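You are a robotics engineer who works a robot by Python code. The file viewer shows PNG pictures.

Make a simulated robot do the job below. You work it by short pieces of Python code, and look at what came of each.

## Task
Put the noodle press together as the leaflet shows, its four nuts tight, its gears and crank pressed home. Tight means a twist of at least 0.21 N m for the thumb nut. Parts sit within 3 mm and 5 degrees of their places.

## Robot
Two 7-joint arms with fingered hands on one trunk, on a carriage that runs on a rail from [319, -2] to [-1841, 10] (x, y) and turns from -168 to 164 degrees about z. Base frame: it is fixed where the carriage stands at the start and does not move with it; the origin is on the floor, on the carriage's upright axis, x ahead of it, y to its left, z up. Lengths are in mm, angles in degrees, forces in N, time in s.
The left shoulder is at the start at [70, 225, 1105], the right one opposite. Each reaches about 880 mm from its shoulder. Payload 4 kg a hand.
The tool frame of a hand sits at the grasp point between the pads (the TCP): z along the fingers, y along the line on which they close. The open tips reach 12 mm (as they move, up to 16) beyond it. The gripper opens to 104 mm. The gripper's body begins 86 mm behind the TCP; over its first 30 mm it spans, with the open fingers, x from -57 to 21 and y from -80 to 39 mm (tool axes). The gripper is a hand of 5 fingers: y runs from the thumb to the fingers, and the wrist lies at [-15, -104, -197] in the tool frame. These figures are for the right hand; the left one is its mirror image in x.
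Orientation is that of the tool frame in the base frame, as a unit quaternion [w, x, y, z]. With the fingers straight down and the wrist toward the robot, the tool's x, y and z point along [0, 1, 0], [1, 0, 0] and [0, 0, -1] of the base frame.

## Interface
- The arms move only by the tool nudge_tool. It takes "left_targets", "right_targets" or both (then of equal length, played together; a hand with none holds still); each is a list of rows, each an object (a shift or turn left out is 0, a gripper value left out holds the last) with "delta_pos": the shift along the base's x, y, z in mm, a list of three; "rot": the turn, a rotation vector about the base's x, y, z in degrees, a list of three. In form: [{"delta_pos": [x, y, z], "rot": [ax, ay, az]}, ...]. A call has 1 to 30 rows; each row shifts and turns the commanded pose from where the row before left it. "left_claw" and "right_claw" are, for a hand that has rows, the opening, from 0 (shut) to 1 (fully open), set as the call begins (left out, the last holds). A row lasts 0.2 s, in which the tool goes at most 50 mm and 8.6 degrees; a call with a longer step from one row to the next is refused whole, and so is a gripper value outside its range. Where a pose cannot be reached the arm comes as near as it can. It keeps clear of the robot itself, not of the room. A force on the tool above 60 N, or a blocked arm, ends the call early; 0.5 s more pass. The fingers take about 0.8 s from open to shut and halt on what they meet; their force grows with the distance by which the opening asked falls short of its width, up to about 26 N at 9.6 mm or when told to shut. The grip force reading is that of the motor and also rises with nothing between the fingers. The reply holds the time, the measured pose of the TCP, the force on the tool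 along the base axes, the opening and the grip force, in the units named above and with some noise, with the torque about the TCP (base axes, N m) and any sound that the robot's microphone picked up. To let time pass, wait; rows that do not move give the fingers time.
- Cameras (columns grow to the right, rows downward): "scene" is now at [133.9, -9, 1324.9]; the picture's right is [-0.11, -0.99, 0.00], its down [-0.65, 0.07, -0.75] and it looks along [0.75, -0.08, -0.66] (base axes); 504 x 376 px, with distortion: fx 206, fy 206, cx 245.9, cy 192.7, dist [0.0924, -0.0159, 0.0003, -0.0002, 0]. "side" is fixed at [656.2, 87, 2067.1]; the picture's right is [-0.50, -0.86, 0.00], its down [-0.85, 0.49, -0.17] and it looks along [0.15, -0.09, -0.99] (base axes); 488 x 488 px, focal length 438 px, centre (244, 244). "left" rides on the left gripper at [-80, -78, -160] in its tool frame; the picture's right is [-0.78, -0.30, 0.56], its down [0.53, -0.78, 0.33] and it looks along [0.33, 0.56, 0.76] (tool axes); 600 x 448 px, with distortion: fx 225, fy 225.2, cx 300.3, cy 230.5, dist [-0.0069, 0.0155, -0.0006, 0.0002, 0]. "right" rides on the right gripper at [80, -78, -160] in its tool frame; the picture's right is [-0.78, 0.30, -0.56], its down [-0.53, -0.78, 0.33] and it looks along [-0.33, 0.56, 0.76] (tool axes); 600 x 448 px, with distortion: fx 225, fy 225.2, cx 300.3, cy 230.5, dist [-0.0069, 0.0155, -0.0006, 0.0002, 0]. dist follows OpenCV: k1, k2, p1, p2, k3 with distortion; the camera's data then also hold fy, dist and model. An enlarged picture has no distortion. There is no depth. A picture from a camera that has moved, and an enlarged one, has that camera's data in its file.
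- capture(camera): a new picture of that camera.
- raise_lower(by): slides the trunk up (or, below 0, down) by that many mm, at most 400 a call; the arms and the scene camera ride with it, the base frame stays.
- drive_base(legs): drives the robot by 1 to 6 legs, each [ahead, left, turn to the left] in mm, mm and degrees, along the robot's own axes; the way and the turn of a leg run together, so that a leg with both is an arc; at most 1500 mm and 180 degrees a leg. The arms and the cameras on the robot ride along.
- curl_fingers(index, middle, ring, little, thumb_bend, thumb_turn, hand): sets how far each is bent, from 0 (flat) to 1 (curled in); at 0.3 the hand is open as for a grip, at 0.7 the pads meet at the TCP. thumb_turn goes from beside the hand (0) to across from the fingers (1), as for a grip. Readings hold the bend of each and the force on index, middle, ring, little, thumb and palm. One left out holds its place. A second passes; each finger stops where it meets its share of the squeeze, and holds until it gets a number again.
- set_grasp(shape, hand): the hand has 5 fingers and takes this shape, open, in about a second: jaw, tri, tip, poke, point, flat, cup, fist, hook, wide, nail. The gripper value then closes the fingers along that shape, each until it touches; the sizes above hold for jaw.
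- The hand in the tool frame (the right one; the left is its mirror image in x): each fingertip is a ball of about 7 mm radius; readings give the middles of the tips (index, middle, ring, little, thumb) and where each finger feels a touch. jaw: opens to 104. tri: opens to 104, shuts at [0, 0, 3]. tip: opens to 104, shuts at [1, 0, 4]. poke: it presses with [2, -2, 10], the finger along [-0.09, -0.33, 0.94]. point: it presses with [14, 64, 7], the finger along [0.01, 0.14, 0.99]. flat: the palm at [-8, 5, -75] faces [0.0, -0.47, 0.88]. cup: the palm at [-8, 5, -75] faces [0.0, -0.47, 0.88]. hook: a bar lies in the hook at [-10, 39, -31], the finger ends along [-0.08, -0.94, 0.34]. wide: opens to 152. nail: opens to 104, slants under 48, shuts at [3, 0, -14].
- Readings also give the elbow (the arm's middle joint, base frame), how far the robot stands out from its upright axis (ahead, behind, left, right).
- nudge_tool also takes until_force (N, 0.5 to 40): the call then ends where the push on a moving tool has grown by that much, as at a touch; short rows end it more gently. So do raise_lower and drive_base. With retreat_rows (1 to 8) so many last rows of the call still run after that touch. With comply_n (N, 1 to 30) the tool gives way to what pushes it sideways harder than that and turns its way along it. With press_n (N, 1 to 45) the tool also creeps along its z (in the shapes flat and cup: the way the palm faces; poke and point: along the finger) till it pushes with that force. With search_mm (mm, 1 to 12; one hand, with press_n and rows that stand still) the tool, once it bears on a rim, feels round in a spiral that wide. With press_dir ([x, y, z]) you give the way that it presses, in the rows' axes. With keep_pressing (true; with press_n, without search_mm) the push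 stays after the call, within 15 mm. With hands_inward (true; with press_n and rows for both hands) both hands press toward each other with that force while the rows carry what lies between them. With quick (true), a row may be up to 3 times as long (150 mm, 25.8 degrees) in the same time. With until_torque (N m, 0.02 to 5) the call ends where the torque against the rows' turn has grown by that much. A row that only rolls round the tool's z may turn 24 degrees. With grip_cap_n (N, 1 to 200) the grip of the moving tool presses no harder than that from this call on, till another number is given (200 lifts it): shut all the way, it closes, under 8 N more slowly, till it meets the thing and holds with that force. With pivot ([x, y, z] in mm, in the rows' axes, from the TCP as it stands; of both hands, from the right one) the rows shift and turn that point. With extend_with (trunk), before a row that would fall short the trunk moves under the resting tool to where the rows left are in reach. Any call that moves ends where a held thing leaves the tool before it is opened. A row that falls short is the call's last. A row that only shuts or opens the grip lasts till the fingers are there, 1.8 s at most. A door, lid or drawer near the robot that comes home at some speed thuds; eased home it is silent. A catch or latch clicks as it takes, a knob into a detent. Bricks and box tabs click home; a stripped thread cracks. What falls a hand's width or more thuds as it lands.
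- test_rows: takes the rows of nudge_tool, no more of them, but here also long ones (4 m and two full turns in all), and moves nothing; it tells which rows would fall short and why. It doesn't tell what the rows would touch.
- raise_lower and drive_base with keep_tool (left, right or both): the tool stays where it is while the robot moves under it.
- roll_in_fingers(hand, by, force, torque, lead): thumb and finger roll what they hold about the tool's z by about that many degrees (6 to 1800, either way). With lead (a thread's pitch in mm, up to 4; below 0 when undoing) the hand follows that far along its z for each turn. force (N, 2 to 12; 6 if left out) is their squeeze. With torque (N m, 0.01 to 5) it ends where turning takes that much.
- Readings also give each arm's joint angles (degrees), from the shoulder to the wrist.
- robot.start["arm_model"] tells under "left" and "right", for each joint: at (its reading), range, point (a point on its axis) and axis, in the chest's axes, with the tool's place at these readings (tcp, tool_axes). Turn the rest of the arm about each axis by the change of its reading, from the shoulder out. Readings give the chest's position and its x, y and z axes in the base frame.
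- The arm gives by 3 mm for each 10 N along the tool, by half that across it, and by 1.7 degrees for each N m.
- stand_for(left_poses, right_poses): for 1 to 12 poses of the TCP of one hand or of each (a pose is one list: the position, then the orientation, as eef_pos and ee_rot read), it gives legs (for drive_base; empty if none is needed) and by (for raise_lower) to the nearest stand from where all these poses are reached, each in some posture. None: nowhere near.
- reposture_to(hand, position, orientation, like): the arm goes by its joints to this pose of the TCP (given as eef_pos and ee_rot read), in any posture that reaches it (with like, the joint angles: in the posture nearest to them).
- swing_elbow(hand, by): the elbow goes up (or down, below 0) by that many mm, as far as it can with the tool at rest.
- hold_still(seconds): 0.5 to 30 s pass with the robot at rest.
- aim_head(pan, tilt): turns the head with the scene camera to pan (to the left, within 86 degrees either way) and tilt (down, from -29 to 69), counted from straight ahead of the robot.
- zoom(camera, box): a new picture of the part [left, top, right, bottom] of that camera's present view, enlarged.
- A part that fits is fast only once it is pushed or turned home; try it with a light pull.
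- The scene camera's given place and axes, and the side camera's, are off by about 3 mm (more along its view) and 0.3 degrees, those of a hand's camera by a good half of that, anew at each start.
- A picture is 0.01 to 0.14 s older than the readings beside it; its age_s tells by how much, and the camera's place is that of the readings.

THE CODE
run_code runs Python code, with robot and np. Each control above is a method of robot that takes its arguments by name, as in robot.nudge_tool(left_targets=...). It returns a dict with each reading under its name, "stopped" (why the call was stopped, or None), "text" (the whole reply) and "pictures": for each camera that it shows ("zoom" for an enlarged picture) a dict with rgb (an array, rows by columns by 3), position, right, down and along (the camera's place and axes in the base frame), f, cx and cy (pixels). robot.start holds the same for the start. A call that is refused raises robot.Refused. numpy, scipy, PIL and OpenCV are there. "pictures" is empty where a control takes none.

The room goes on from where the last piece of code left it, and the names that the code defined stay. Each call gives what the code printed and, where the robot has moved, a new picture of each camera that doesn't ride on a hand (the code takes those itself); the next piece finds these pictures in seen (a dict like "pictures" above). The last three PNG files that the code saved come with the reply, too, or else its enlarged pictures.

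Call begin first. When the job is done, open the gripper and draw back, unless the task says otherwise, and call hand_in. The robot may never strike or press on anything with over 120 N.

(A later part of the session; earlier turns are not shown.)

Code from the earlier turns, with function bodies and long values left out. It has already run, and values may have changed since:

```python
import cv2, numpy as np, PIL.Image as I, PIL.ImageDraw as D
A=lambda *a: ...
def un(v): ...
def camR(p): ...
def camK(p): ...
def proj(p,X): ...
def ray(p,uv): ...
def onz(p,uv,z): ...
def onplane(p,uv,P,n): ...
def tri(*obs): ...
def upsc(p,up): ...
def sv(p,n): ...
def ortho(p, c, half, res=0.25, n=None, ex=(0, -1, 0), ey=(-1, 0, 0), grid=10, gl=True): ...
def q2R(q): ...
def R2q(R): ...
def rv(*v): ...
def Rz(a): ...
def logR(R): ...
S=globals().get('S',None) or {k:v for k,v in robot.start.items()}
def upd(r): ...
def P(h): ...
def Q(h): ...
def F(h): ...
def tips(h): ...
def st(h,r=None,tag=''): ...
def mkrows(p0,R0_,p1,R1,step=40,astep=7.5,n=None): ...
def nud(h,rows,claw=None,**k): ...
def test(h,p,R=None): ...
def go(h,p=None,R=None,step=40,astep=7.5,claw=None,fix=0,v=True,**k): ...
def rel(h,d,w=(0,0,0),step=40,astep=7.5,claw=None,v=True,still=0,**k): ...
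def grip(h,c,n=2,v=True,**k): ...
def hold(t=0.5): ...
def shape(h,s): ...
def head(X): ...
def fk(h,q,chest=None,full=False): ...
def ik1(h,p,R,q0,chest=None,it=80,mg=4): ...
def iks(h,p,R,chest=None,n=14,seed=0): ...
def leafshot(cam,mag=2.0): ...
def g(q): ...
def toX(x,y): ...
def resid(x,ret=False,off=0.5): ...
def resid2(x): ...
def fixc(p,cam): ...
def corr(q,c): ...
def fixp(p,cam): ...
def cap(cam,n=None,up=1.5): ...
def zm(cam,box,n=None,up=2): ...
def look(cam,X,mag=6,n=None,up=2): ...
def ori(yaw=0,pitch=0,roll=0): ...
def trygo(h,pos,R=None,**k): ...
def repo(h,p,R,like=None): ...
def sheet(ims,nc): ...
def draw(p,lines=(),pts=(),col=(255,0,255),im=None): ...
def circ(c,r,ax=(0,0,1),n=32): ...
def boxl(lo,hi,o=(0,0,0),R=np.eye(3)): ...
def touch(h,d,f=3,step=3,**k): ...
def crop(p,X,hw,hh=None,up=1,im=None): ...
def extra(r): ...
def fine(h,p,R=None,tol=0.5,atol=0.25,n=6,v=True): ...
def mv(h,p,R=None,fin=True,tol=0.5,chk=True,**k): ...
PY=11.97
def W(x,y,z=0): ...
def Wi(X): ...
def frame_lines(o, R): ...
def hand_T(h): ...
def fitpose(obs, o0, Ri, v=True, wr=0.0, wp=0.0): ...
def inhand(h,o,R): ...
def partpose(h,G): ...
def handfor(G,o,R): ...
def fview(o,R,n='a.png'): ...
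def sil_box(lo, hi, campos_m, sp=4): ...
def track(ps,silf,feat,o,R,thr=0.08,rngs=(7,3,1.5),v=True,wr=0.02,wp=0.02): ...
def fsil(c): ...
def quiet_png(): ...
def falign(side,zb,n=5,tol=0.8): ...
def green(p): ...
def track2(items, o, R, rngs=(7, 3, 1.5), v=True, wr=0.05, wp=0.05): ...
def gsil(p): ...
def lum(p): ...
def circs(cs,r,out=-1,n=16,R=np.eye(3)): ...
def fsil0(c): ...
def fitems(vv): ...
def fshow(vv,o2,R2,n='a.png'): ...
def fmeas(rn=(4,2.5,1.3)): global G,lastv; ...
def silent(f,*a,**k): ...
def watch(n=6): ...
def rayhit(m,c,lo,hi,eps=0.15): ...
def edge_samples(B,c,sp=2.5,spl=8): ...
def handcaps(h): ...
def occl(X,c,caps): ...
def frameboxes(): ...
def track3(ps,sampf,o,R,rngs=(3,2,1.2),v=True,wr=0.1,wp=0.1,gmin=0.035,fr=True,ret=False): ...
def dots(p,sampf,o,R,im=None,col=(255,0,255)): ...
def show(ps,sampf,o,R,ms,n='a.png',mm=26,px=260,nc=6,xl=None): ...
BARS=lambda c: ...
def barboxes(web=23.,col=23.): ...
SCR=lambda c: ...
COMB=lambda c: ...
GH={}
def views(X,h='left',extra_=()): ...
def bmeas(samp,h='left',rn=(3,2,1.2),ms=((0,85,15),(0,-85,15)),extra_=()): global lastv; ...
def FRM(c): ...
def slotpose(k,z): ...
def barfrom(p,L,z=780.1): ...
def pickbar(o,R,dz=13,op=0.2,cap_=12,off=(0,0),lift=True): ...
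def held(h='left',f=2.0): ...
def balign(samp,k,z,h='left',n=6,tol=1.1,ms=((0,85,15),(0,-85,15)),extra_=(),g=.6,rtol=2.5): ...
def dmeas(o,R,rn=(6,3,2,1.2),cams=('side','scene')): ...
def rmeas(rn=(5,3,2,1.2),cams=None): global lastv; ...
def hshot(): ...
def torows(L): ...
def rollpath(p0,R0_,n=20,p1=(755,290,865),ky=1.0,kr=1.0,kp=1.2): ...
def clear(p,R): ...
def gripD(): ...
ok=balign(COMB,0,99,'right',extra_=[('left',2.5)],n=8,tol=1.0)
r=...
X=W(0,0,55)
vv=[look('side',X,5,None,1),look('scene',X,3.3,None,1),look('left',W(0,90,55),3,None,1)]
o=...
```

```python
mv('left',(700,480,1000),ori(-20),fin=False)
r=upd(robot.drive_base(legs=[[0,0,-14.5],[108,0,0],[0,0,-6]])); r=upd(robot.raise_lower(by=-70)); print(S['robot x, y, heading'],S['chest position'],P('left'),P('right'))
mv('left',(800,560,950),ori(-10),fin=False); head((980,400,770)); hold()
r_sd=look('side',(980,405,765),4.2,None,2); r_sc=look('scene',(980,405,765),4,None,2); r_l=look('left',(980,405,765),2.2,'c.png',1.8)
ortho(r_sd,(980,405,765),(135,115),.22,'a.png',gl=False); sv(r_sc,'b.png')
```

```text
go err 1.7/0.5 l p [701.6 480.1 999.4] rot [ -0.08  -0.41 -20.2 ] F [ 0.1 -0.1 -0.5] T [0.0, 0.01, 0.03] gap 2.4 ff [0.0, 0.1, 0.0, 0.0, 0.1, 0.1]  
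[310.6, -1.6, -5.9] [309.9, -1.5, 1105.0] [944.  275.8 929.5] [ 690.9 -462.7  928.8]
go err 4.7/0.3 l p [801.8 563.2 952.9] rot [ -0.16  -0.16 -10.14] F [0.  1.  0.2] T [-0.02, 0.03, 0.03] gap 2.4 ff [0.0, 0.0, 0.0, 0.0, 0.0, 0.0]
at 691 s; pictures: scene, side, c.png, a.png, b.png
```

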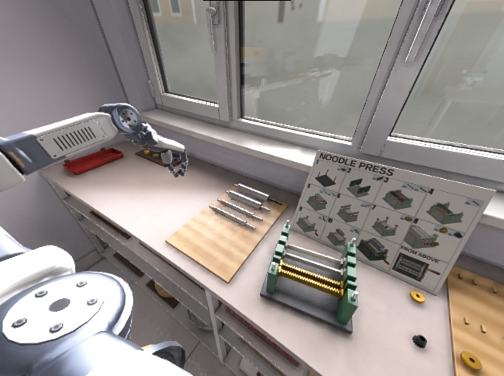

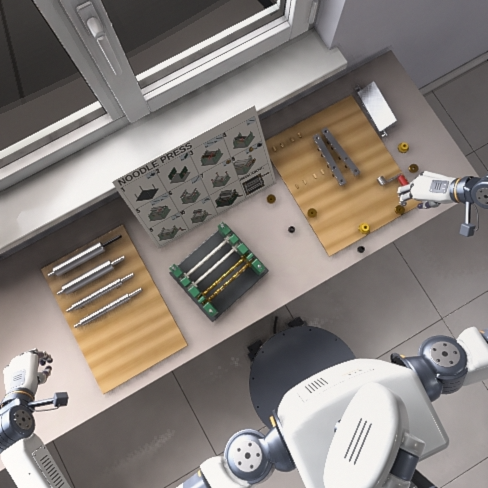

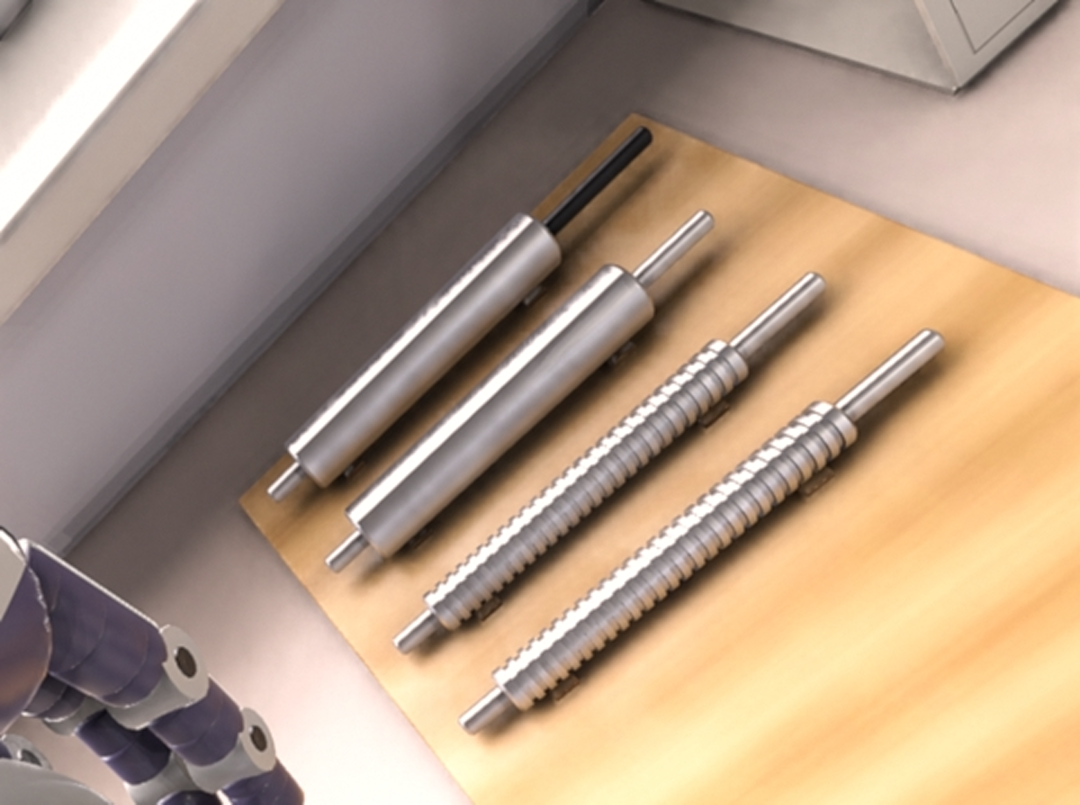

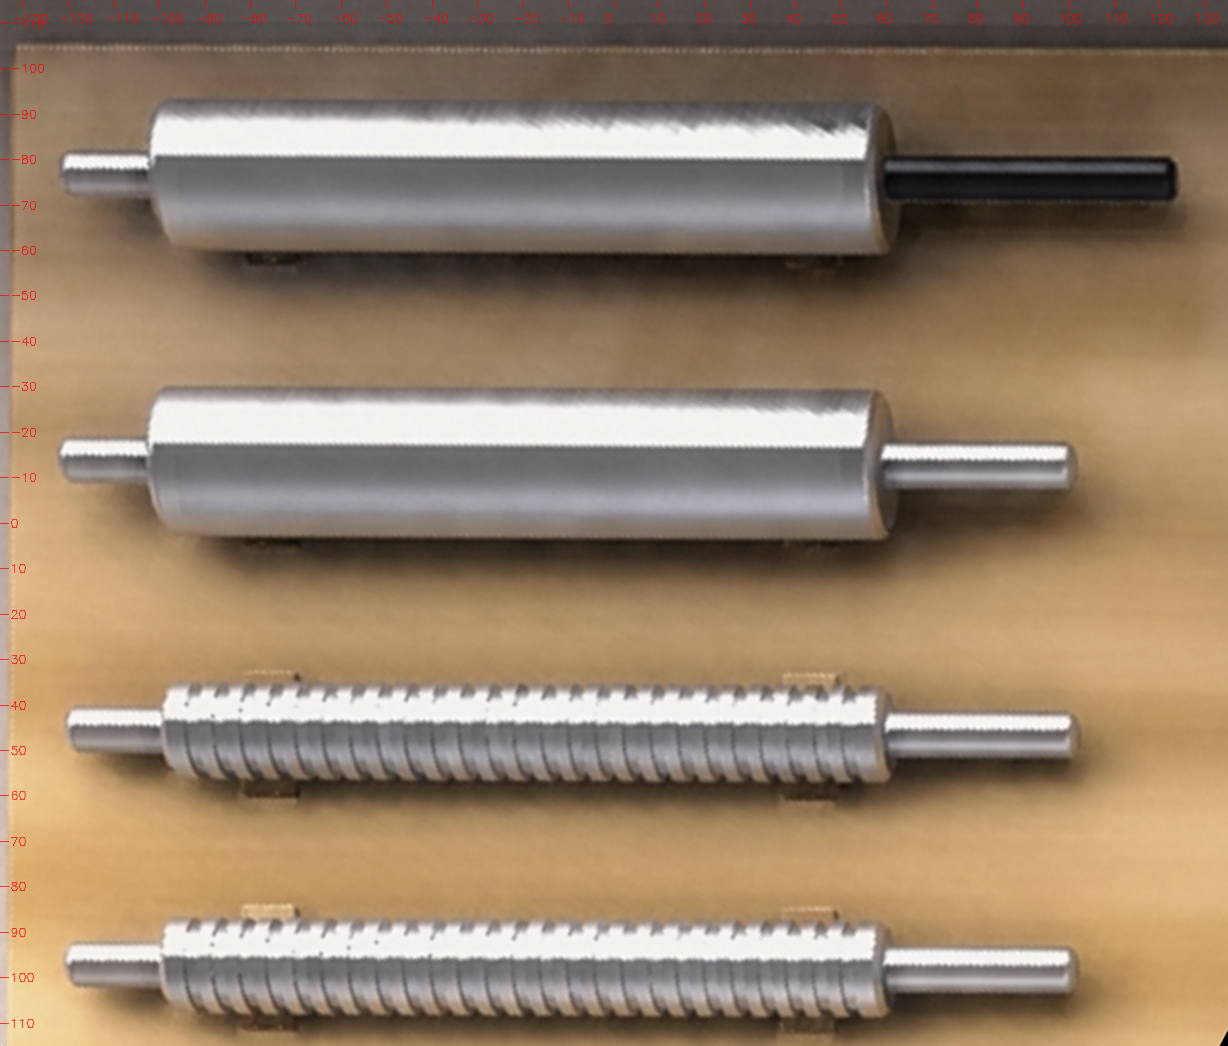

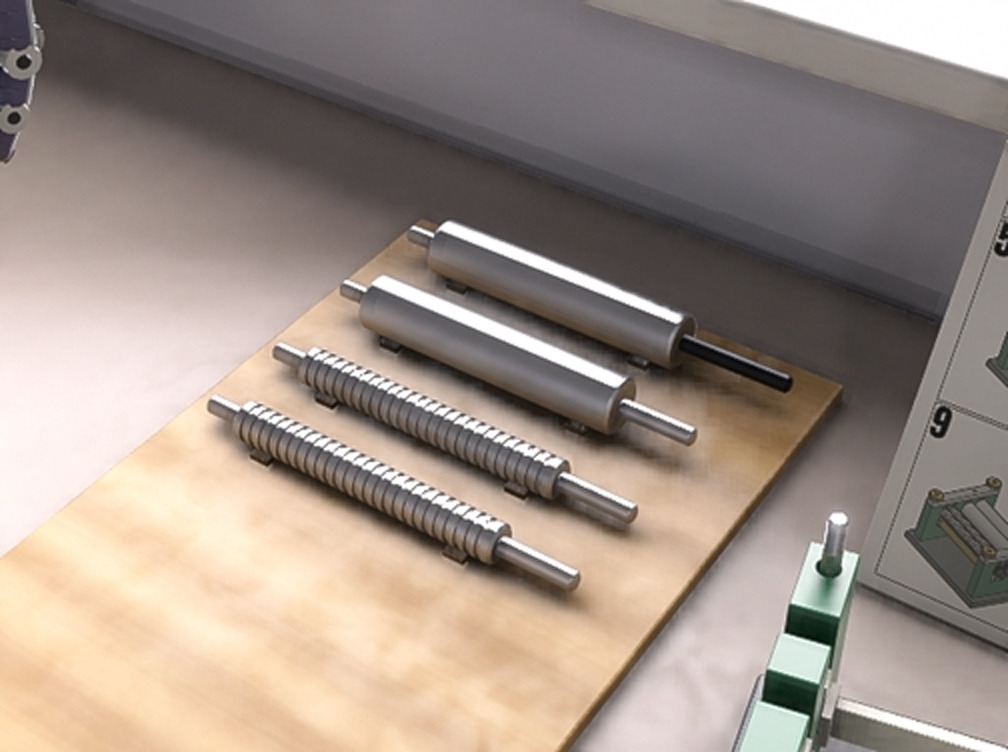

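```python
src8=r'''
def cyl_hit(m,c,r,y0,y1,eps=.2,cx=0,cz=0):
    d=c-m; mx=m[:,0]-cx; mz=m[:,2]-cz; a=d[:,0]**2+d[:,2]**2+1e-12; b=mx*d[:,0]+mz*d[:,2]; cc=mx**2+mz**2-(r-eps)**2; D_=b*b-a*cc
    s=np.sqrt(np.maximum(D_,0)); t1=(-b-s)/a; t2=(-b+s)/a; dy=np.where(np.abs(d[:,1])<1e-9,1e-9,d[:,1]); u1=(y0+eps-m[:,1])/dy; u2=(y1-eps-m[:,1])/dy
    tn=np.maximum(t1,np.minimum(u1,u2)); tf=np.minimum(t2,np.maximum(u1,u2)); return (D_>0)&(tf>np.maximum(tn,0))&(tn<1)
def cyl_samples(CY,c,sp=3,spl=7,ch=0.3):
    m=[];d=[]
    for cy in CY:
        r,y0,y1=cy[:3]; cx,cz=cy[3:5] if len(cy)>3 else (0,0)
        rho=np.hypot(c[0]-cx,c[2]-cz); a0=np.arctan2(c[2]-cz,c[0]-cx)
        if rho>r*1.05:
            da=np.arccos(r/rho)
            for a in(a0-da,a0+da):
                for y in np.linspace(y0+1.5,y1-1.5,max(2,int((y1-y0)/(sp if y1-y0<70 else spl)))): m.append((cx+r*np.cos(a),y,cz+r*np.sin(a)));d.append((0,1,0))
        for y in(y0,y1):
            for a in np.linspace(0,2*np.pi,int(max(16,2*np.pi*r/2.5)),endpoint=False): m.append((cx+(r-ch*0)*np.cos(a),y,cz+(r-ch*0)*np.sin(a)));d.append((-np.sin(a),0,np.cos(a)))
    m=A(m);d=A(d);ok=np.ones(len(m),bool)
    for cy in CY: ok&=~cyl_hit(m,c,*cy[:3],.2,*(cy[3:5] if len(cy)>3 else (0,0)))
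    return m[ok],d[ok]
def rollm(r,L): return lambda c: cyl_samples([(r,-79.2,79.2),(4.9,79.2,99.8),(4.9,-79.2-L,-79.2)],c)
CUT=rollm(10.3,41.5); ROL=rollm(15.7,41.5); DRV=rollm(15.7,64.3)
'''
open('lib8.py','w').write(src8); exec(src8)
RP={}
for nm,sm,x,z in [('K1',CUT,882.3,761),('K2',CUT,933.8,761),('R1',ROL,993.3,766.5),('R2',DRV,1056.3,766.5)]:
    c=A(x,425.3,z); vv=[r_sd,r_sc,r_l]
    o,R=track3(vv,sm,c,Rz(-.3),rngs=(3,2,1.2)); RP[nm]=(o,R); print(nm,o,logR(R))
    if nm in('K1','R2'): show(vv,sm,o,R,[(0,85,0),(0,-100,0)],nm+'.png',mm=32)
# window sill
sl=look('scene',(1130,420,880),3,'c.png',1.6)
```

```text
trk n [134, 132, 118] mad 0.31 score 0.47
K1 [883.11 425.68 759.61] [-0.61 18.15 -0.6 ]
trk n [123, 111, 117] mad 0.39 score 0.38
K2 [934.81 425.46 759.83] [-0.2  21.53 -0.43]
trk n [143, 145, 105] mad 0.28 score 0.46
R1 [993.15 425.15 765.5 ] [-0.34 -2.67 -0.44]
trk n [152, 148, 133] mad 0.40 score 0.37
R2 [1056.02  425.03  765.89] [-0.03 -1.71 -0.24]
at 691 s; pictures: K1.png, R2.png, c.png
```

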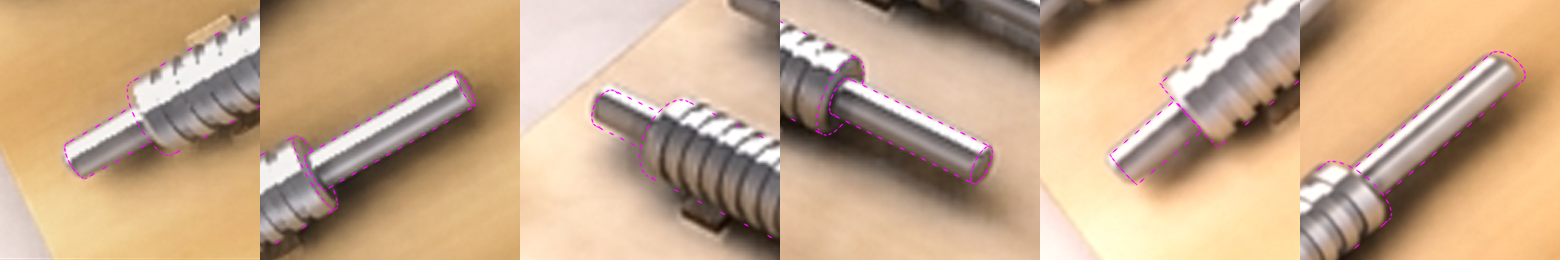

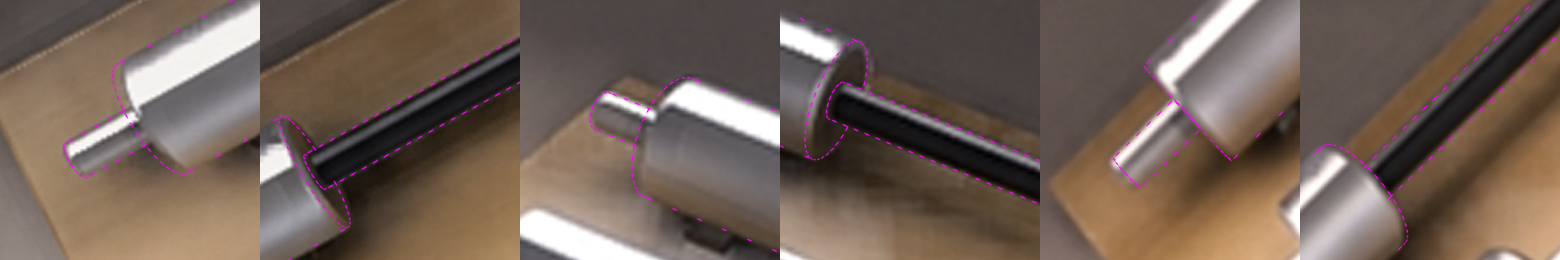

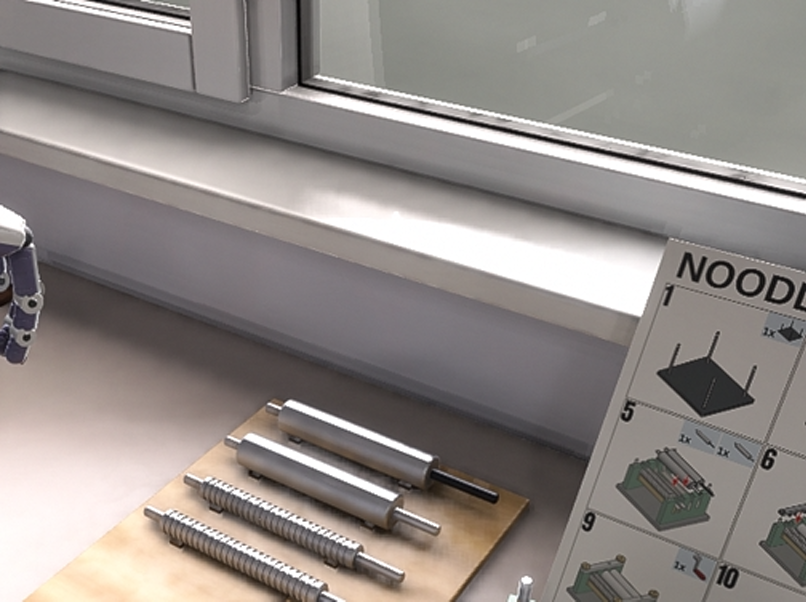

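```python
def axisR(R):
    y=R[:,1]; x=un(np.cross(y,(0,0,1))); return np.c_[x,y,np.cross(x,y)]
def cmeas(samp,h='left',rn=(4,2,1.2),extra_=(),v=True):
    global lastv
    o,R=partpose(h,GH[h]); lastv=[look('side',o+R@A(0,-15,0),4.5,None,1),look('scene',o+R@A(0,-15,0),3,None,1),look(h,o+R@A(0,-40,0),1.4,None,1)]+[look(c,o,m,None,1) for c,m in extra_]
    o,R=track3(lastv,samp,o,axisR(R),rngs=rn,wr=.3); R=axisR(R); GH[h]=inhand(h,o,R)
    print(' t',S['t'],'L',Wi(o+R@A(0,89,0)),'R',Wi(o+R@A(0,-89,0)),'in tool',GH[h][0],GH[h][1][:,1])
    show(lastv,samp,o,R,[(0,85,0),(0,-92,0)],px=200,nc=8,mm=30)
    return o,R
def pickroll(nm,dia,tz,com,f,op):
    o,R=RP[nm]; R=axisR(R); yaw=logR(R)[2]; gp=o+R@A(0,-com,0); gp[2]=tz; Rg=ori(yaw,1)
    mv('left',gp+A(-10,0,70),Rg,claw=op,fin=False); mv('left',gp+A(0,0,28),Rg,tol=.8)
    r=go('left',gp+A(0,0,1),Rg,step=4,until_force=3); print(r.get('left_touch'))
    fine('left',gp,Rg,tol=.6,n=4)
    grip('left',(dia-6)/104,5,grip_cap_n=4); grip('left',(dia-6-f/2.7)/104,4,grip_cap_n=f); print(S.get('left_touch'),S['left_fingertips']); held()
    GH['left']=inhand('left',o,R)
    r=rel('left',(0,0,14),step=3,still=4); print(r.get('left_touch')); held()
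pickroll('K1',20.6,762.3,3,14,0.30)
o,R=cmeas(CUT)
```

```text
go err 1.7/0.2 l p [874.2 421.4 832. ] rot [ 0.08 -0.89 -0.32] F [-0.7 -0.7 -0.3] T [0.02, 0.01, -0.01] gap 29.4 ff [0.1, 0.1, 0.1, 0.1, 0.1, 0.0]  
fine 5 err [ 1.02 -1.68  0.2 ]/0.39 l p [884.1 421.  790.5] rot [ 0.08 -1.22 -0.81] F [ 0.4 -1.  -0.5] T [-0.03, 0.02, 0.0] gap 29.4 ff [0.0, 0.1, 0.0, 0.0, 0.0, 0.0]  
go err 1.2/0.4 l p [883.2 423.2 762.2] rot [ 0.08 -1.38 -0.32] F [-0.4 -0.2  2.1] T [0.03, 0.04, -0.02] gap 30.0 ff [0.0, 0.2, 0.1, 0.0, 1.6, 0.0]  
[None, None, None, None, [-3.6, -26.9, 12.1]]
fine 3 err [ 0.82 -0.28  0.2 ]/0.20 l p [883.9 422.4 762.5] rot [ 0.08 -1.05 -0.32] F [-0.3 -0.1  1.1] T [-0.02, 0.0, 0.02] gap 31.0 ff [0.0, 0.0, 0.0, 0.0, 0.1, 0.0]  
grip l p [884.1 422.3 762.5] rot [ 0.08 -1.22 -0.32] F ('mean', [0.13, 0.02, -0.09]) T [0.02, -0.02, -0.02] gap 17.3 ff [3.0, 0.8, 0.0, 0.0, 3.6, 0.1]  
grip l p [884.2 422.5 762.1] rot [ 0.08 -1.22 -0.16] F ('mean', [0.4, -0.13, 0.29]) T [-0.02, -0.03, 0.0] gap 17.0 ff [8.6, 5.0, 0.0, 0.0, 13.2, 0.1]  
[[-9.1, 10.1, 3.6], [9.6, 10.1, 1.0], None, None, [0.8, -10.6, 3.4]] [[-8.8, 13.5, 3.3], [9.3, 15.0, 2.9], [25.0, -3.5, -64.7], [37.5, -5.8, -70.7], [-0.6, -16.3, 3.1]]
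rel l p [884.1 421.5 776.1] rot [ 0.08 -1.05 -0.32] F ('mean', [-0.23, -0.02, -3.46]) T [-0.01, 0.0, 0.0] gap 16.4 ff [7.8, 5.2, 0.1, 0.1, 12.7, 0.1]  
[[-7.8, 9.7, 3.8], [8.9, 9.7, 2.1], None, None, [-0.6, -10.9, 2.8]]
trk n [74, 93, 74] mad 0.45 score 0.39
 t 707.0 L [161.18 409.67  17.9 ] R [120.96 236.28  18.37] in tool [ 3.73 -0.12  2.57] [1.   0.01 0.  ]
at 707 s; pictures: scene, side, a.png
```

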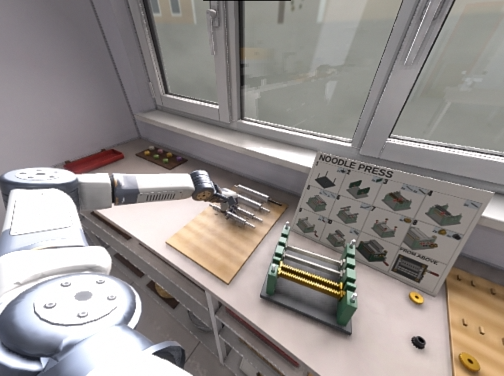

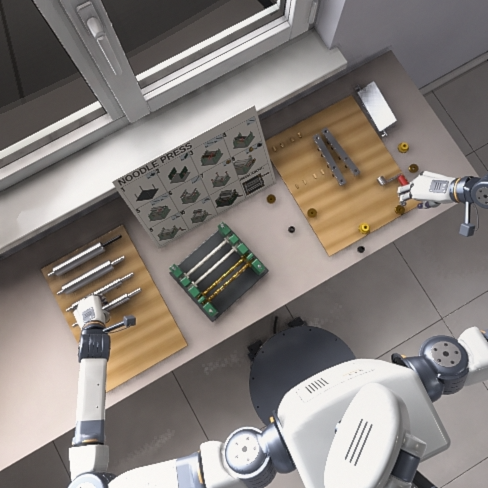

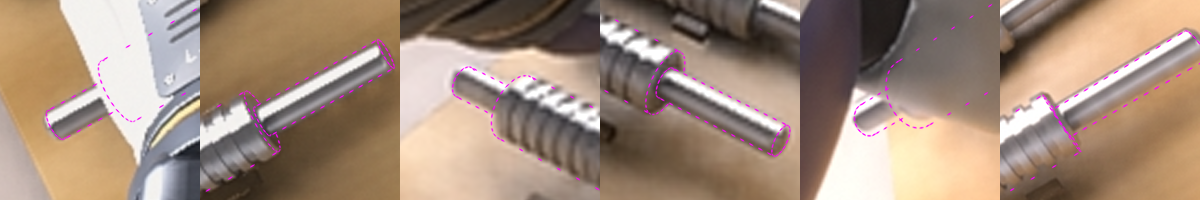

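```python
def target_hand(h,ot,Rt,pitch):
    # hand pose that puts the round part's axis on Rt's y through ot, with the given pitch of the hand
    g,Gr=GH[h]; y=Gr[:,1]; Rh0=Rt@ori(0,pitch); yb=Rh0@y; ax=np.cross(yb,Rt[:,1]); Rh=rv(np.degrees(ax))@Rh0
    return ot-Rh@g,Rh
def calign(samp,k,z,pitch,h='left',n=6,tol=1.3,ytol=.8,g=.7):
    ot,Rt=slotpose(k,z)
    for i in range(n+1):
        o,R=cmeas(samp,h); held(h)
        E=[Rt.T@(o+R@A(0,s,0)-ot)-A(0,s,0) for s in(89,-89)]
        if max(abs(E[0][0]),abs(E[1][0]))<tol and abs(E[0][1])<ytol and abs(E[0][2])<2.5 and abs(E[1][2])<2.5: return True
        if i==n: break
        hp,hR=target_hand(h,ot,Rt,pitch); e=hp-P(h); w=logR(hR@Q(h).T)
        if np.linalg.norm(e)>5: go(h,hp,hR,step=8,astep=3,v=False)
        else: nud(h,mkrows(A(0,0,0),np.eye(3),e*g,rv(w*g),n=3))
        hold(.8)
    return False
go('left',P('left')+A(-20,0,150),step=15); held(); head(W(0,0,80))
for z in (150,107,74): print(test('left',*target_hand('left',*slotpose(0,z),0)).split('\n')[0][:150])
mv('left',*target_hand('left',*slotpose(0,155),0),step=20,fin=False); held()
ok=calign(CUT,0,108,0)
if ok:
    r=touch('left',(0,0,-36),4,2); cmeas(CUT); print(r.get('left_touch'))
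```

```text
go err 3.5/0.2 l p [861.9 423.9 927.3] rot [ 0.08 -0.89 -0.32] F [-1.3  0.4 -4.1] T [-0.01, 0.0, 0.02] gap 16.6 ff [7.5, 5.3, 0.1, 0.1, 12.6, 0.0]  
every row is in reach
every row is in reach
every row is in reach
go err 0.8/0.4 l p [765.6  66.1 912.3] rot [ 0.16  0.   12.09] F [ 0.6 -0.3 -2.9] T [0.02, 0.03, 0.0] gap 16.6 ff [7.2, 5.5, 0.0, 0.0, 12.4, 0.0]  
trk n [85, 71, 72] mad 0.36 score 0.43
 t 715.1 L [-50.25  88.18 157.35] R [-51.24 -89.76 153.  ] in tool [ 2.99 -1.45  1.74] [ 1.    0.01 -0.02]
trk n [95, 55, 88] mad 0.37 score 0.43
 t 717.6 L [-47.51  89.35 111.39] R [-48.98 -88.63 108.97] in tool [ 3.91 -1.05  1.65] [ 1.    0.01 -0.03]
trk n [88, 55, 87] mad 0.38 score 0.43
 t 719.1 L [-47.6   89.59 108.96] R [-47.77 -88.4  108.37] in tool [ 3.67 -1.08  1.33] [ 1.    0.01 -0.03]
trk n [95, 51, 87] mad 0.39 score 0.39
 t 720.6 L [-46.79  88.79 105.27] R [-50.7  -89.11 109.71] in tool [ 3.62 -0.67  1.1 ] [ 1.    0.03 -0.  ]
trk n [92, 51, 77] mad 0.23 score 0.56
 t 722.5 L [-48.54  89.74 107.08] R [-49.78 -88.25 108.85] in tool [ 4.06 -0.84  1.17] [ 1.    0.02 -0.  ]
touch l p [767.6  66.7 834.8] rot [-0.81 -0.32 12.91] F [-0.9  1.3 -1.9] T [-0.01, 0.0, 0.01] gap 17.1 ff [7.6, 4.8, 0.0, 0.0, 12.5, 0.0] STOP stopped in row 18 (left hand): the force on the tool changed by as much as was asked; the commanded pose now lies on the row's line, as far along as the tool got 
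trk n [85, 42, 74] mad 0.34 score 0.46
 t 726.6 L [-47.13  88.69  73.41] R [-49.   -89.24  77.95] in tool [ 3.4  -0.82  3.67] [1.   0.03 0.01]
[[-9.2, 9.0, 3.0], [8.9, 10.5, 2.1], None, None, [-0.4, -11.5, 2.5]]
at 727 s; pictures: scene, side, a.png
```

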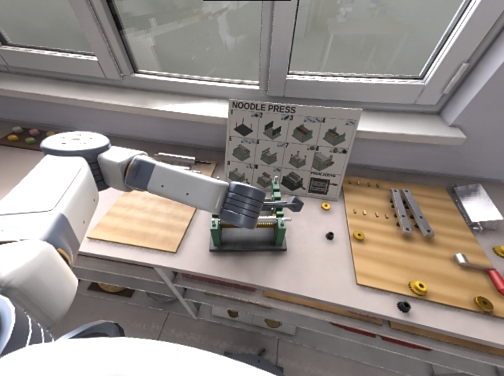

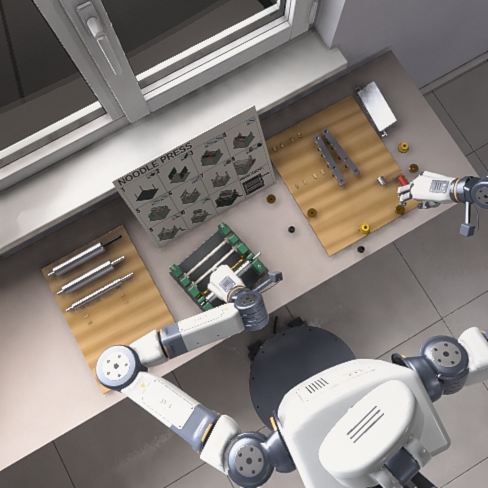

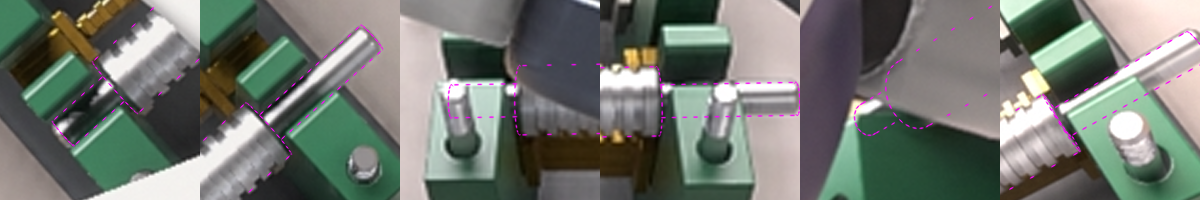

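```python
touch('left',(0,0,-2),3,1); grip('left',0.27,3); r=rel('left',(0,0,24),step=3,until_force=4); assert not r['stopped']; rel('left',(0,0,90),step=15)
go('left',(900,400,930),ori(0)); hold()
def seat(samp,k,n='b.png',z=74):
    o,R=slotpose(k,z); vv=[look('side',o+A(0,-15,0),4.5,None,1),look('scene',o+A(0,-15,0),3,None,1)]
    o,R=track3(vv,samp,o,R,rngs=(3,2,1.2),wr=.3); R=axisR(R); print('seat',k,Wi(o+R@A(0,89,0)),Wi(o+R@A(0,-89,0))); show(vv,samp,o,R,[(0,85,0),(0,-92,0)],n,px=220,mm=30); return o,R
seat(CUT,0)
head(RP['K2'][0])
pickroll('K2',20.6,762.8,3,14,0.29)
o,R=cmeas(CUT)
```

```text
touch l p [767.3  67.9 835.9] rot [-0.81 -0.32 12.91] F [-0.2  0.3 -2. ] T [-0.02, 0.02, -0.04] gap 15.5 ff [7.4, 4.7, 0.0, 0.0, 12.5, 0.0] STOP stopped in row 2 (left hand): the force on the tool changed by as much as was asked; the commanded pose now lies on the row's line, as far along as the tool got 
grip l p [767.4  67.8 835.9] rot [-0.81 -0.49 12.91] F ('mean', [-0.15, 0.18, -0.41]) T [0.0, -0.02, -0.02] gap 27.2 ff [0.1, 0.1, 0.1, 0.0, 0.0, 0.0]  
rel l p [766.8  66.3 858.9] rot [-0.81 -0.32 12.91] F [ 0.5  1.3 -0.3] T [0.04, 0.0, -0.02] gap 26.7 ff [0.1, 0.1, 0.1, 0.0, 0.0, 0.0]  
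rel l p [767.   67.7 948.6] rot [-0.81 -0.32 13.07] F [-0.2  0.2  0.1] T [-0.01, 0.02, -0.06] gap 26.7 ff [0.0, 0.0, 0.0, 0.0, 0.0, 0.1]  
go err 1.7/0.4 l p [900.6 399.4 928.5] rot [ 0.24  0.08 -0.24] F [ 0.2 -0.8  0.6] T [0.02, 0.01, 0.03] gap 26.7 ff [0.0, 0.1, 0.0, 0.1, 0.0, 0.0]  
trk n [110, 81] mad 0.34 score 0.44
seat 0 [-48.    90.03  72.27] [-49.41 -87.96  73.73]
go err 2.5/0.3 l p [925.6 421.1 834.7] rot [-0.16 -0.81 -0.16] F [-0.2 -0.3  0.1] T [0.02, -0.01, 0.01] gap 28.0 ff [0.1, 0.0, 0.0, 0.1, 0.0, 0.0]  
fine 5 err [0.71 0.24 0.9 ]/0.30 l p [935.5 422.7 791.7] rot [-0.24 -0.89 -0.24] F [-0.8  0.8  0.3] T [0.01, 0.01, 0.02] gap 28.0 ff [0.0, 0.0, 0.0, 0.0, 0.0, 0.0]  
go err 0.4/0.3 l p [934.6 422.8 763.8] rot [ 0.08 -1.22 -0.16] F [ 0.   0.1 -0.3] T [-0.02, -0.02, -0.02] gap 28.0 ff [0.1, 0.0, 0.1, 0.0, 0.1, 0.0]  
None
fine 3 err [-0.19  0.04 -0.5 ]/0.30 l p [934.6 422.5 762.3] rot [ 0.   -1.3  -0.32] F [-1.3 -0.9  2.4] T [-0.02, 0.03, 0.08] gap 30.2 ff [0.0, 0.9, 0.0, 0.0, 1.6, 0.0]  
grip l p [935.1 421.8 762.6] rot [ 0.   -1.3  -0.32] F ('mean', [1.5, 0.01, 1.59]) T [-0.01, 0.01, 0.03] gap 19.7 ff [3.0, 1.7, 0.0, 0.1, 3.6, 0.0]  
grip l p [935.1 421.8 762.6] rot [ 0.   -1.3  -0.32] F ('mean', [2.37, 0.02, 1.36]) T [0.0, -0.02, 0.01] gap 17.0 ff [8.3, 5.6, 0.0, 0.1, 11.1, 0.0]  
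[[-8.2, 11.0, 4.2], [8.2, 10.9, 3.0], None, None, [-0.4, -9.9, 2.1]] [[-9.2, 15.1, 4.5], [8.5, 14.8, 4.3], [25.6, -4.7, -65.1], [36.8, -4.6, -69.4], [-0.3, -16.3, 3.1]]
rel l p [934.8 421.5 775.8] rot [ 0.   -1.3  -0.32] F ('mean', [0.16, 0.0, -3.15]) T [0.02, 0.04, -0.01] gap 16.4 ff [7.0, 5.0, 0.1, 0.0, 11.7, 0.1]  
[[-9.6, 10.1, 3.7], [8.0, 9.8, 3.1], None, None, [-1.8, -10.3, 3.2]]
trk n [71, 109, 80] mad 0.33 score 0.45
 t 752.0 L [211.1  399.33  16.86] R [170.9  225.93  16.6 ] in tool [3.97 0.13 3.68] [ 1.    0.01 -0.  ]
at 752 s; pictures: scene, side, b.png, a.png
```

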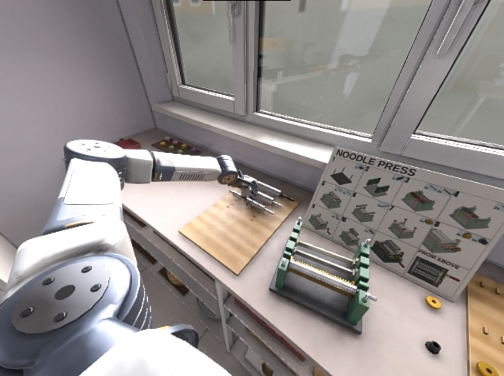

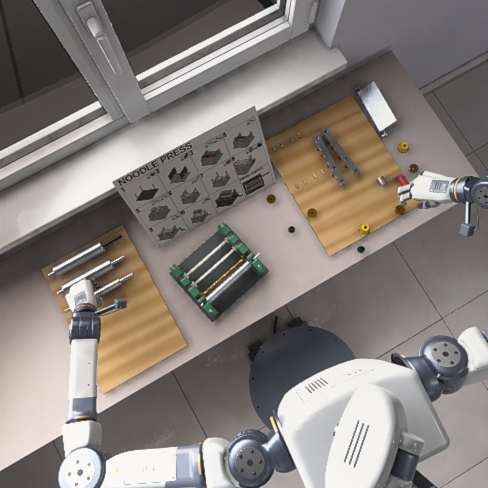

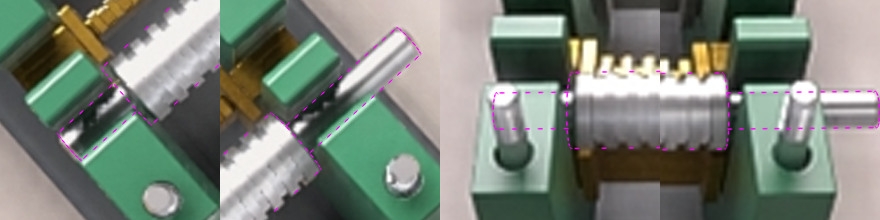

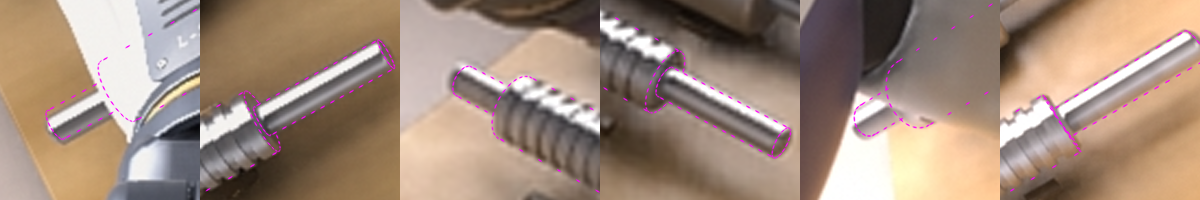

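```python
go('left',P('left')+A(-40,0,150),step=15); held(); head(W(0,0,80))
for z in (155,107,78): print(test('left',*target_hand('left',*slotpose(1,z),-35)).split('\n')[0][:150])
mv('left',*target_hand('left',*slotpose(1,160),-35),step=20,astep=4,fin=False); held()
ok=calign(CUT,1,108,-35)
if ok:
    r=touch('left',(0,0,-32),3,2); cmeas(CUT); print(r.get('left_touch'))
```

```text
go err 2.4/0.2 l p [894.8 423.7 924.8] rot [ 0.   -1.3  -0.49] F [-0.1 -0.5 -3.3] T [-0.02, 0.05, -0.01] gap 16.5 ff [6.6, 5.1, 0.1, 0.0, 11.3, 0.1]  
every row is in reach
every row is in reach
every row is in reach
go err 5.0/0.2 l p [791.   69.2 922.8] rot [-3.22 34.88 11.96] F [ 0.1  0.5 -3.3] T [-0.02, -0.02, 0.01] gap 18.2 ff [8.1, 5.3, 0.0, 0.1, 11.2, 0.0]  
trk n [58, 98, 72] mad 0.35 score 0.42
 t 760.2 L [-26.24  86.05 162.34] R [-25.12 -91.93 164.5 ] in tool [3.05 0.76 4.36] [1.   0.01 0.02]
trk n [61, 95, 73] mad 0.34 score 0.43
 t 762.8 L [-25.07  89.08 105.03] R [-27.91 -88.9  105.64] in tool [3.74 2.05 3.85] [1.   0.02 0.01]
trk n [59, 91, 77] mad 0.23 score 0.55
 t 764.5 L [-28.51  89.75 113.02] R [-28.   -88.18 108.02] in tool [ 2.34 -0.31  3.93] [ 1.  0. -0.]
trk n [63, 90, 84] mad 0.32 score 0.44
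 t 766.2 L [-26.16  88.94 105.25] R [-26.97 -89.05 106.65] in tool [3.57 2.34 4.55] [1.   0.01 0.01]
trk n [60, 104, 73] mad 0.32 score 0.47
 t 768.3 L [-26.34  89.04 106.45] R [-28.15 -88.82 113.19] in tool [2.67 1.32 3.1 ] [1.   0.03 0.03]
trk n [57, 98, 78] mad 0.32 score 0.48
 t 769.9 L [-25.63  89.32 107.31] R [-27.59 -88.66 109.84] in tool [ 2.73 -0.71  3.43] [1.   0.03 0.03]
touch l p [788.4  72.3 838.2] rot [-1.9  35.22 12.04] F [-0.1  0.8 -2.1] T [0.0, 0.02, -0.03] gap 17.1 ff [7.3, 5.7, 0.0, 0.0, 11.7, 0.0] STOP stopped in row 16 (left hand): the force on the tool changed by as much as was asked; the commanded pose now lies on the row's line, as far along as the tool got 
trk n [41, 84, 47] mad 0.40 score 0.31
 t 773.8 L [-25.77  88.24  80.98] R [-28.12 -89.74  80.58] in tool [1.63 0.17 2.42] [1.   0.03 0.02]
[[-8.7, 10.0, 3.3], [9.0, 9.9, 3.3], None, None, [-0.2, -11.1, 3.5]]
at 774 s; pictures: scene, side, a.png
```

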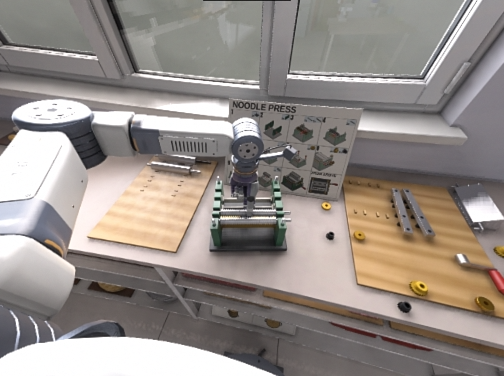

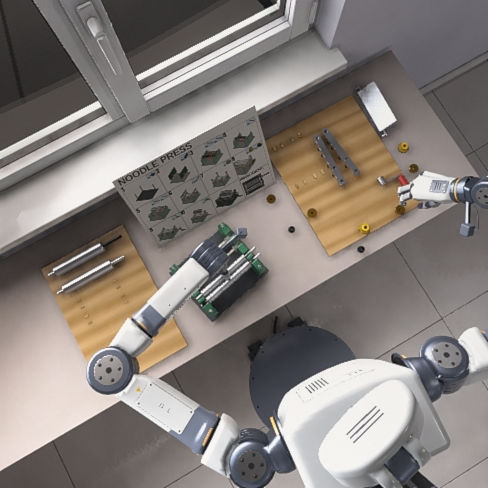

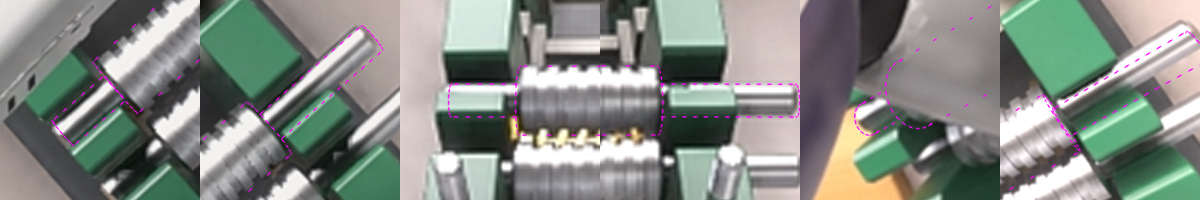

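```python
grip('left',0.30,3); print(S['left_finger forces'])
r=rel('left',Q('left')@A(0,0,-26),step=2.5,until_force=5); print(S['left_finger forces']); assert not r['stopped']
rel('left',(0,0,80),step=15)
go('left',(900,400,930),ori(0)); hold()
seat(CUT,1); seat(CUT,0,'a.png')
```

```text
grip l p [788.4  72.2 838.2] rot [-1.9  35.06 12.21] F ('mean', [0.18, 0.16, -0.57]) T [0.02, 0.02, 0.01] gap 30.0 ff [0.1, 0.1, 0.0, 0.1, 0.0, 0.1]  
[0.1, 0.1, 0.0, 0.1, 0.0, 0.1]
rel l p [803.9  74.2 858. ] rot [-1.9  35.06 12.21] F [ 0.5 -0.3 -0.1] T [0.01, -0.02, 0.0] gap 30.0 ff [0.1, 0.0, 0.0, 0.0, 0.0, 0.1]  
[0.1, 0.0, 0.0, 0.0, 0.0, 0.1]
rel l p [802.3  74.3 938.5] rot [-1.9  35.06 12.21] F [-0.5  0.3  0.4] T [-0.02, 0.01, 0.02] gap 30.0 ff [0.1, 0.1, 0.0, 0.0, 0.1, 0.0]  
go err 1.9/0.4 l p [900.1 399.  931.6] rot [ 0.16 -0.32  0.  ] F [ 0.3 -0.3 -1.3] T [0.05, 0.01, 0.01] gap 29.9 ff [0.0, 0.0, 0.0, 0.0, 0.0, 0.0]  
trk n [100, 67] mad 0.43 score 0.33
seat 1 [-27.16  89.48  75.44] [-27.78 -88.5   78.  ]
trk n [100, 84] mad 0.31 score 0.45
seat 0 [-49.17  90.12  73.75] [-49.47 -87.88  73.64]
at 783 s; pictures: scene, side, b.png, a.png
```

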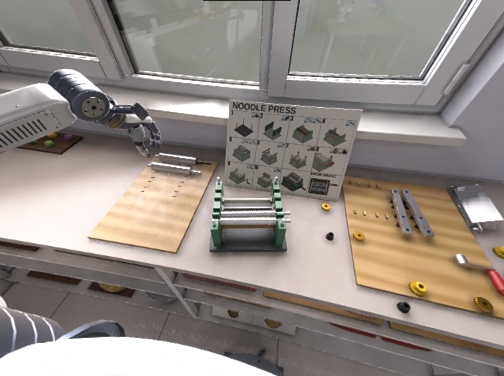

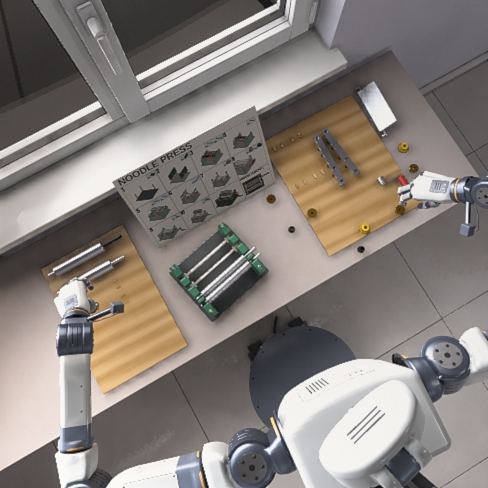

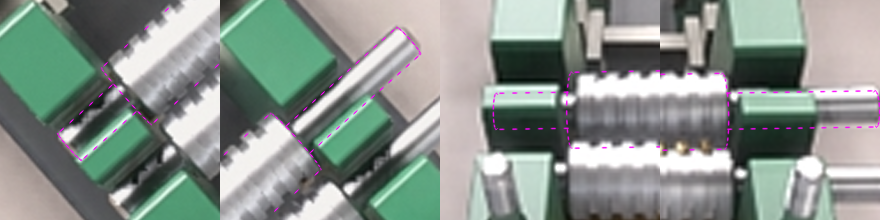

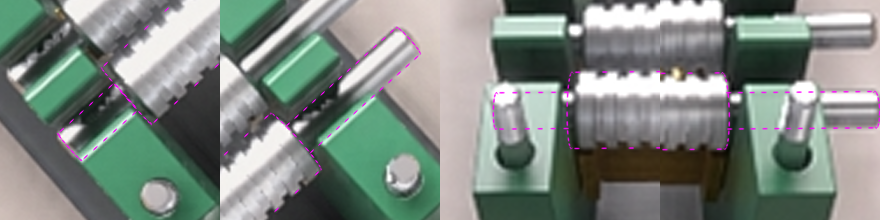

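```python
def endviews(n='a.png',zc=70):
    a=look('left',W(0,100,zc),3,None,1); b=look('right',W(0,-100,zc),3,None,1)
    i1=ortho(a,W(0,99.8,zc),(95,40),.16,None,ex=Rz(PY)@A(1,0,0),ey=(0,0,-1),gl=False); i2=ortho(b,W(0,-120.6,zc),(95,40),.16,None,ex=Rz(PY)@A(1,0,0),ey=(0,0,-1),gl=False)
    sv(sheet([i1,i2],1),n); return a,b
mv('left',(800,360,860),ori(-70,15),fin=False)
mv('right',(860,-200,950),ori(90,15),fin=False); mv('right',(860,-170,860),ori(90,15),fin=False); hold(); endviews();
```

```text
go err 3.2/0.3 l p [800.5 359.5 856.9] rot [ -9.52 -13.15 -69.58] F [ 0.5 -0.5  0.2] T [0.01, -0.01, 0.04] gap 29.9 ff [0.0, 0.0, 0.0, 0.1, 0.0, 0.0]  
go err 1.6/0.3 r p [ 859.5 -199.3  951.4] rot [ 11.91 -11.54  89.56] F [0.1 0.2 0.4] T [0.0, 0.01, -0.02] gap 27.9 ff [0.0, 0.1, 0.0, 0.0, 0.0, 0.0]  
go err 0.6/0.2 r p [ 859.8 -170.   859.4] rot [ 11.72 -11.54  89.34] F [-0.4 -0.5  0. ] T [0.04, -0.03, -0.03] gap 27.9 ff [0.0, 0.0, 0.0, 0.0, 0.0, 0.0]
at 790 s; pictures: scene, side, a.png
```

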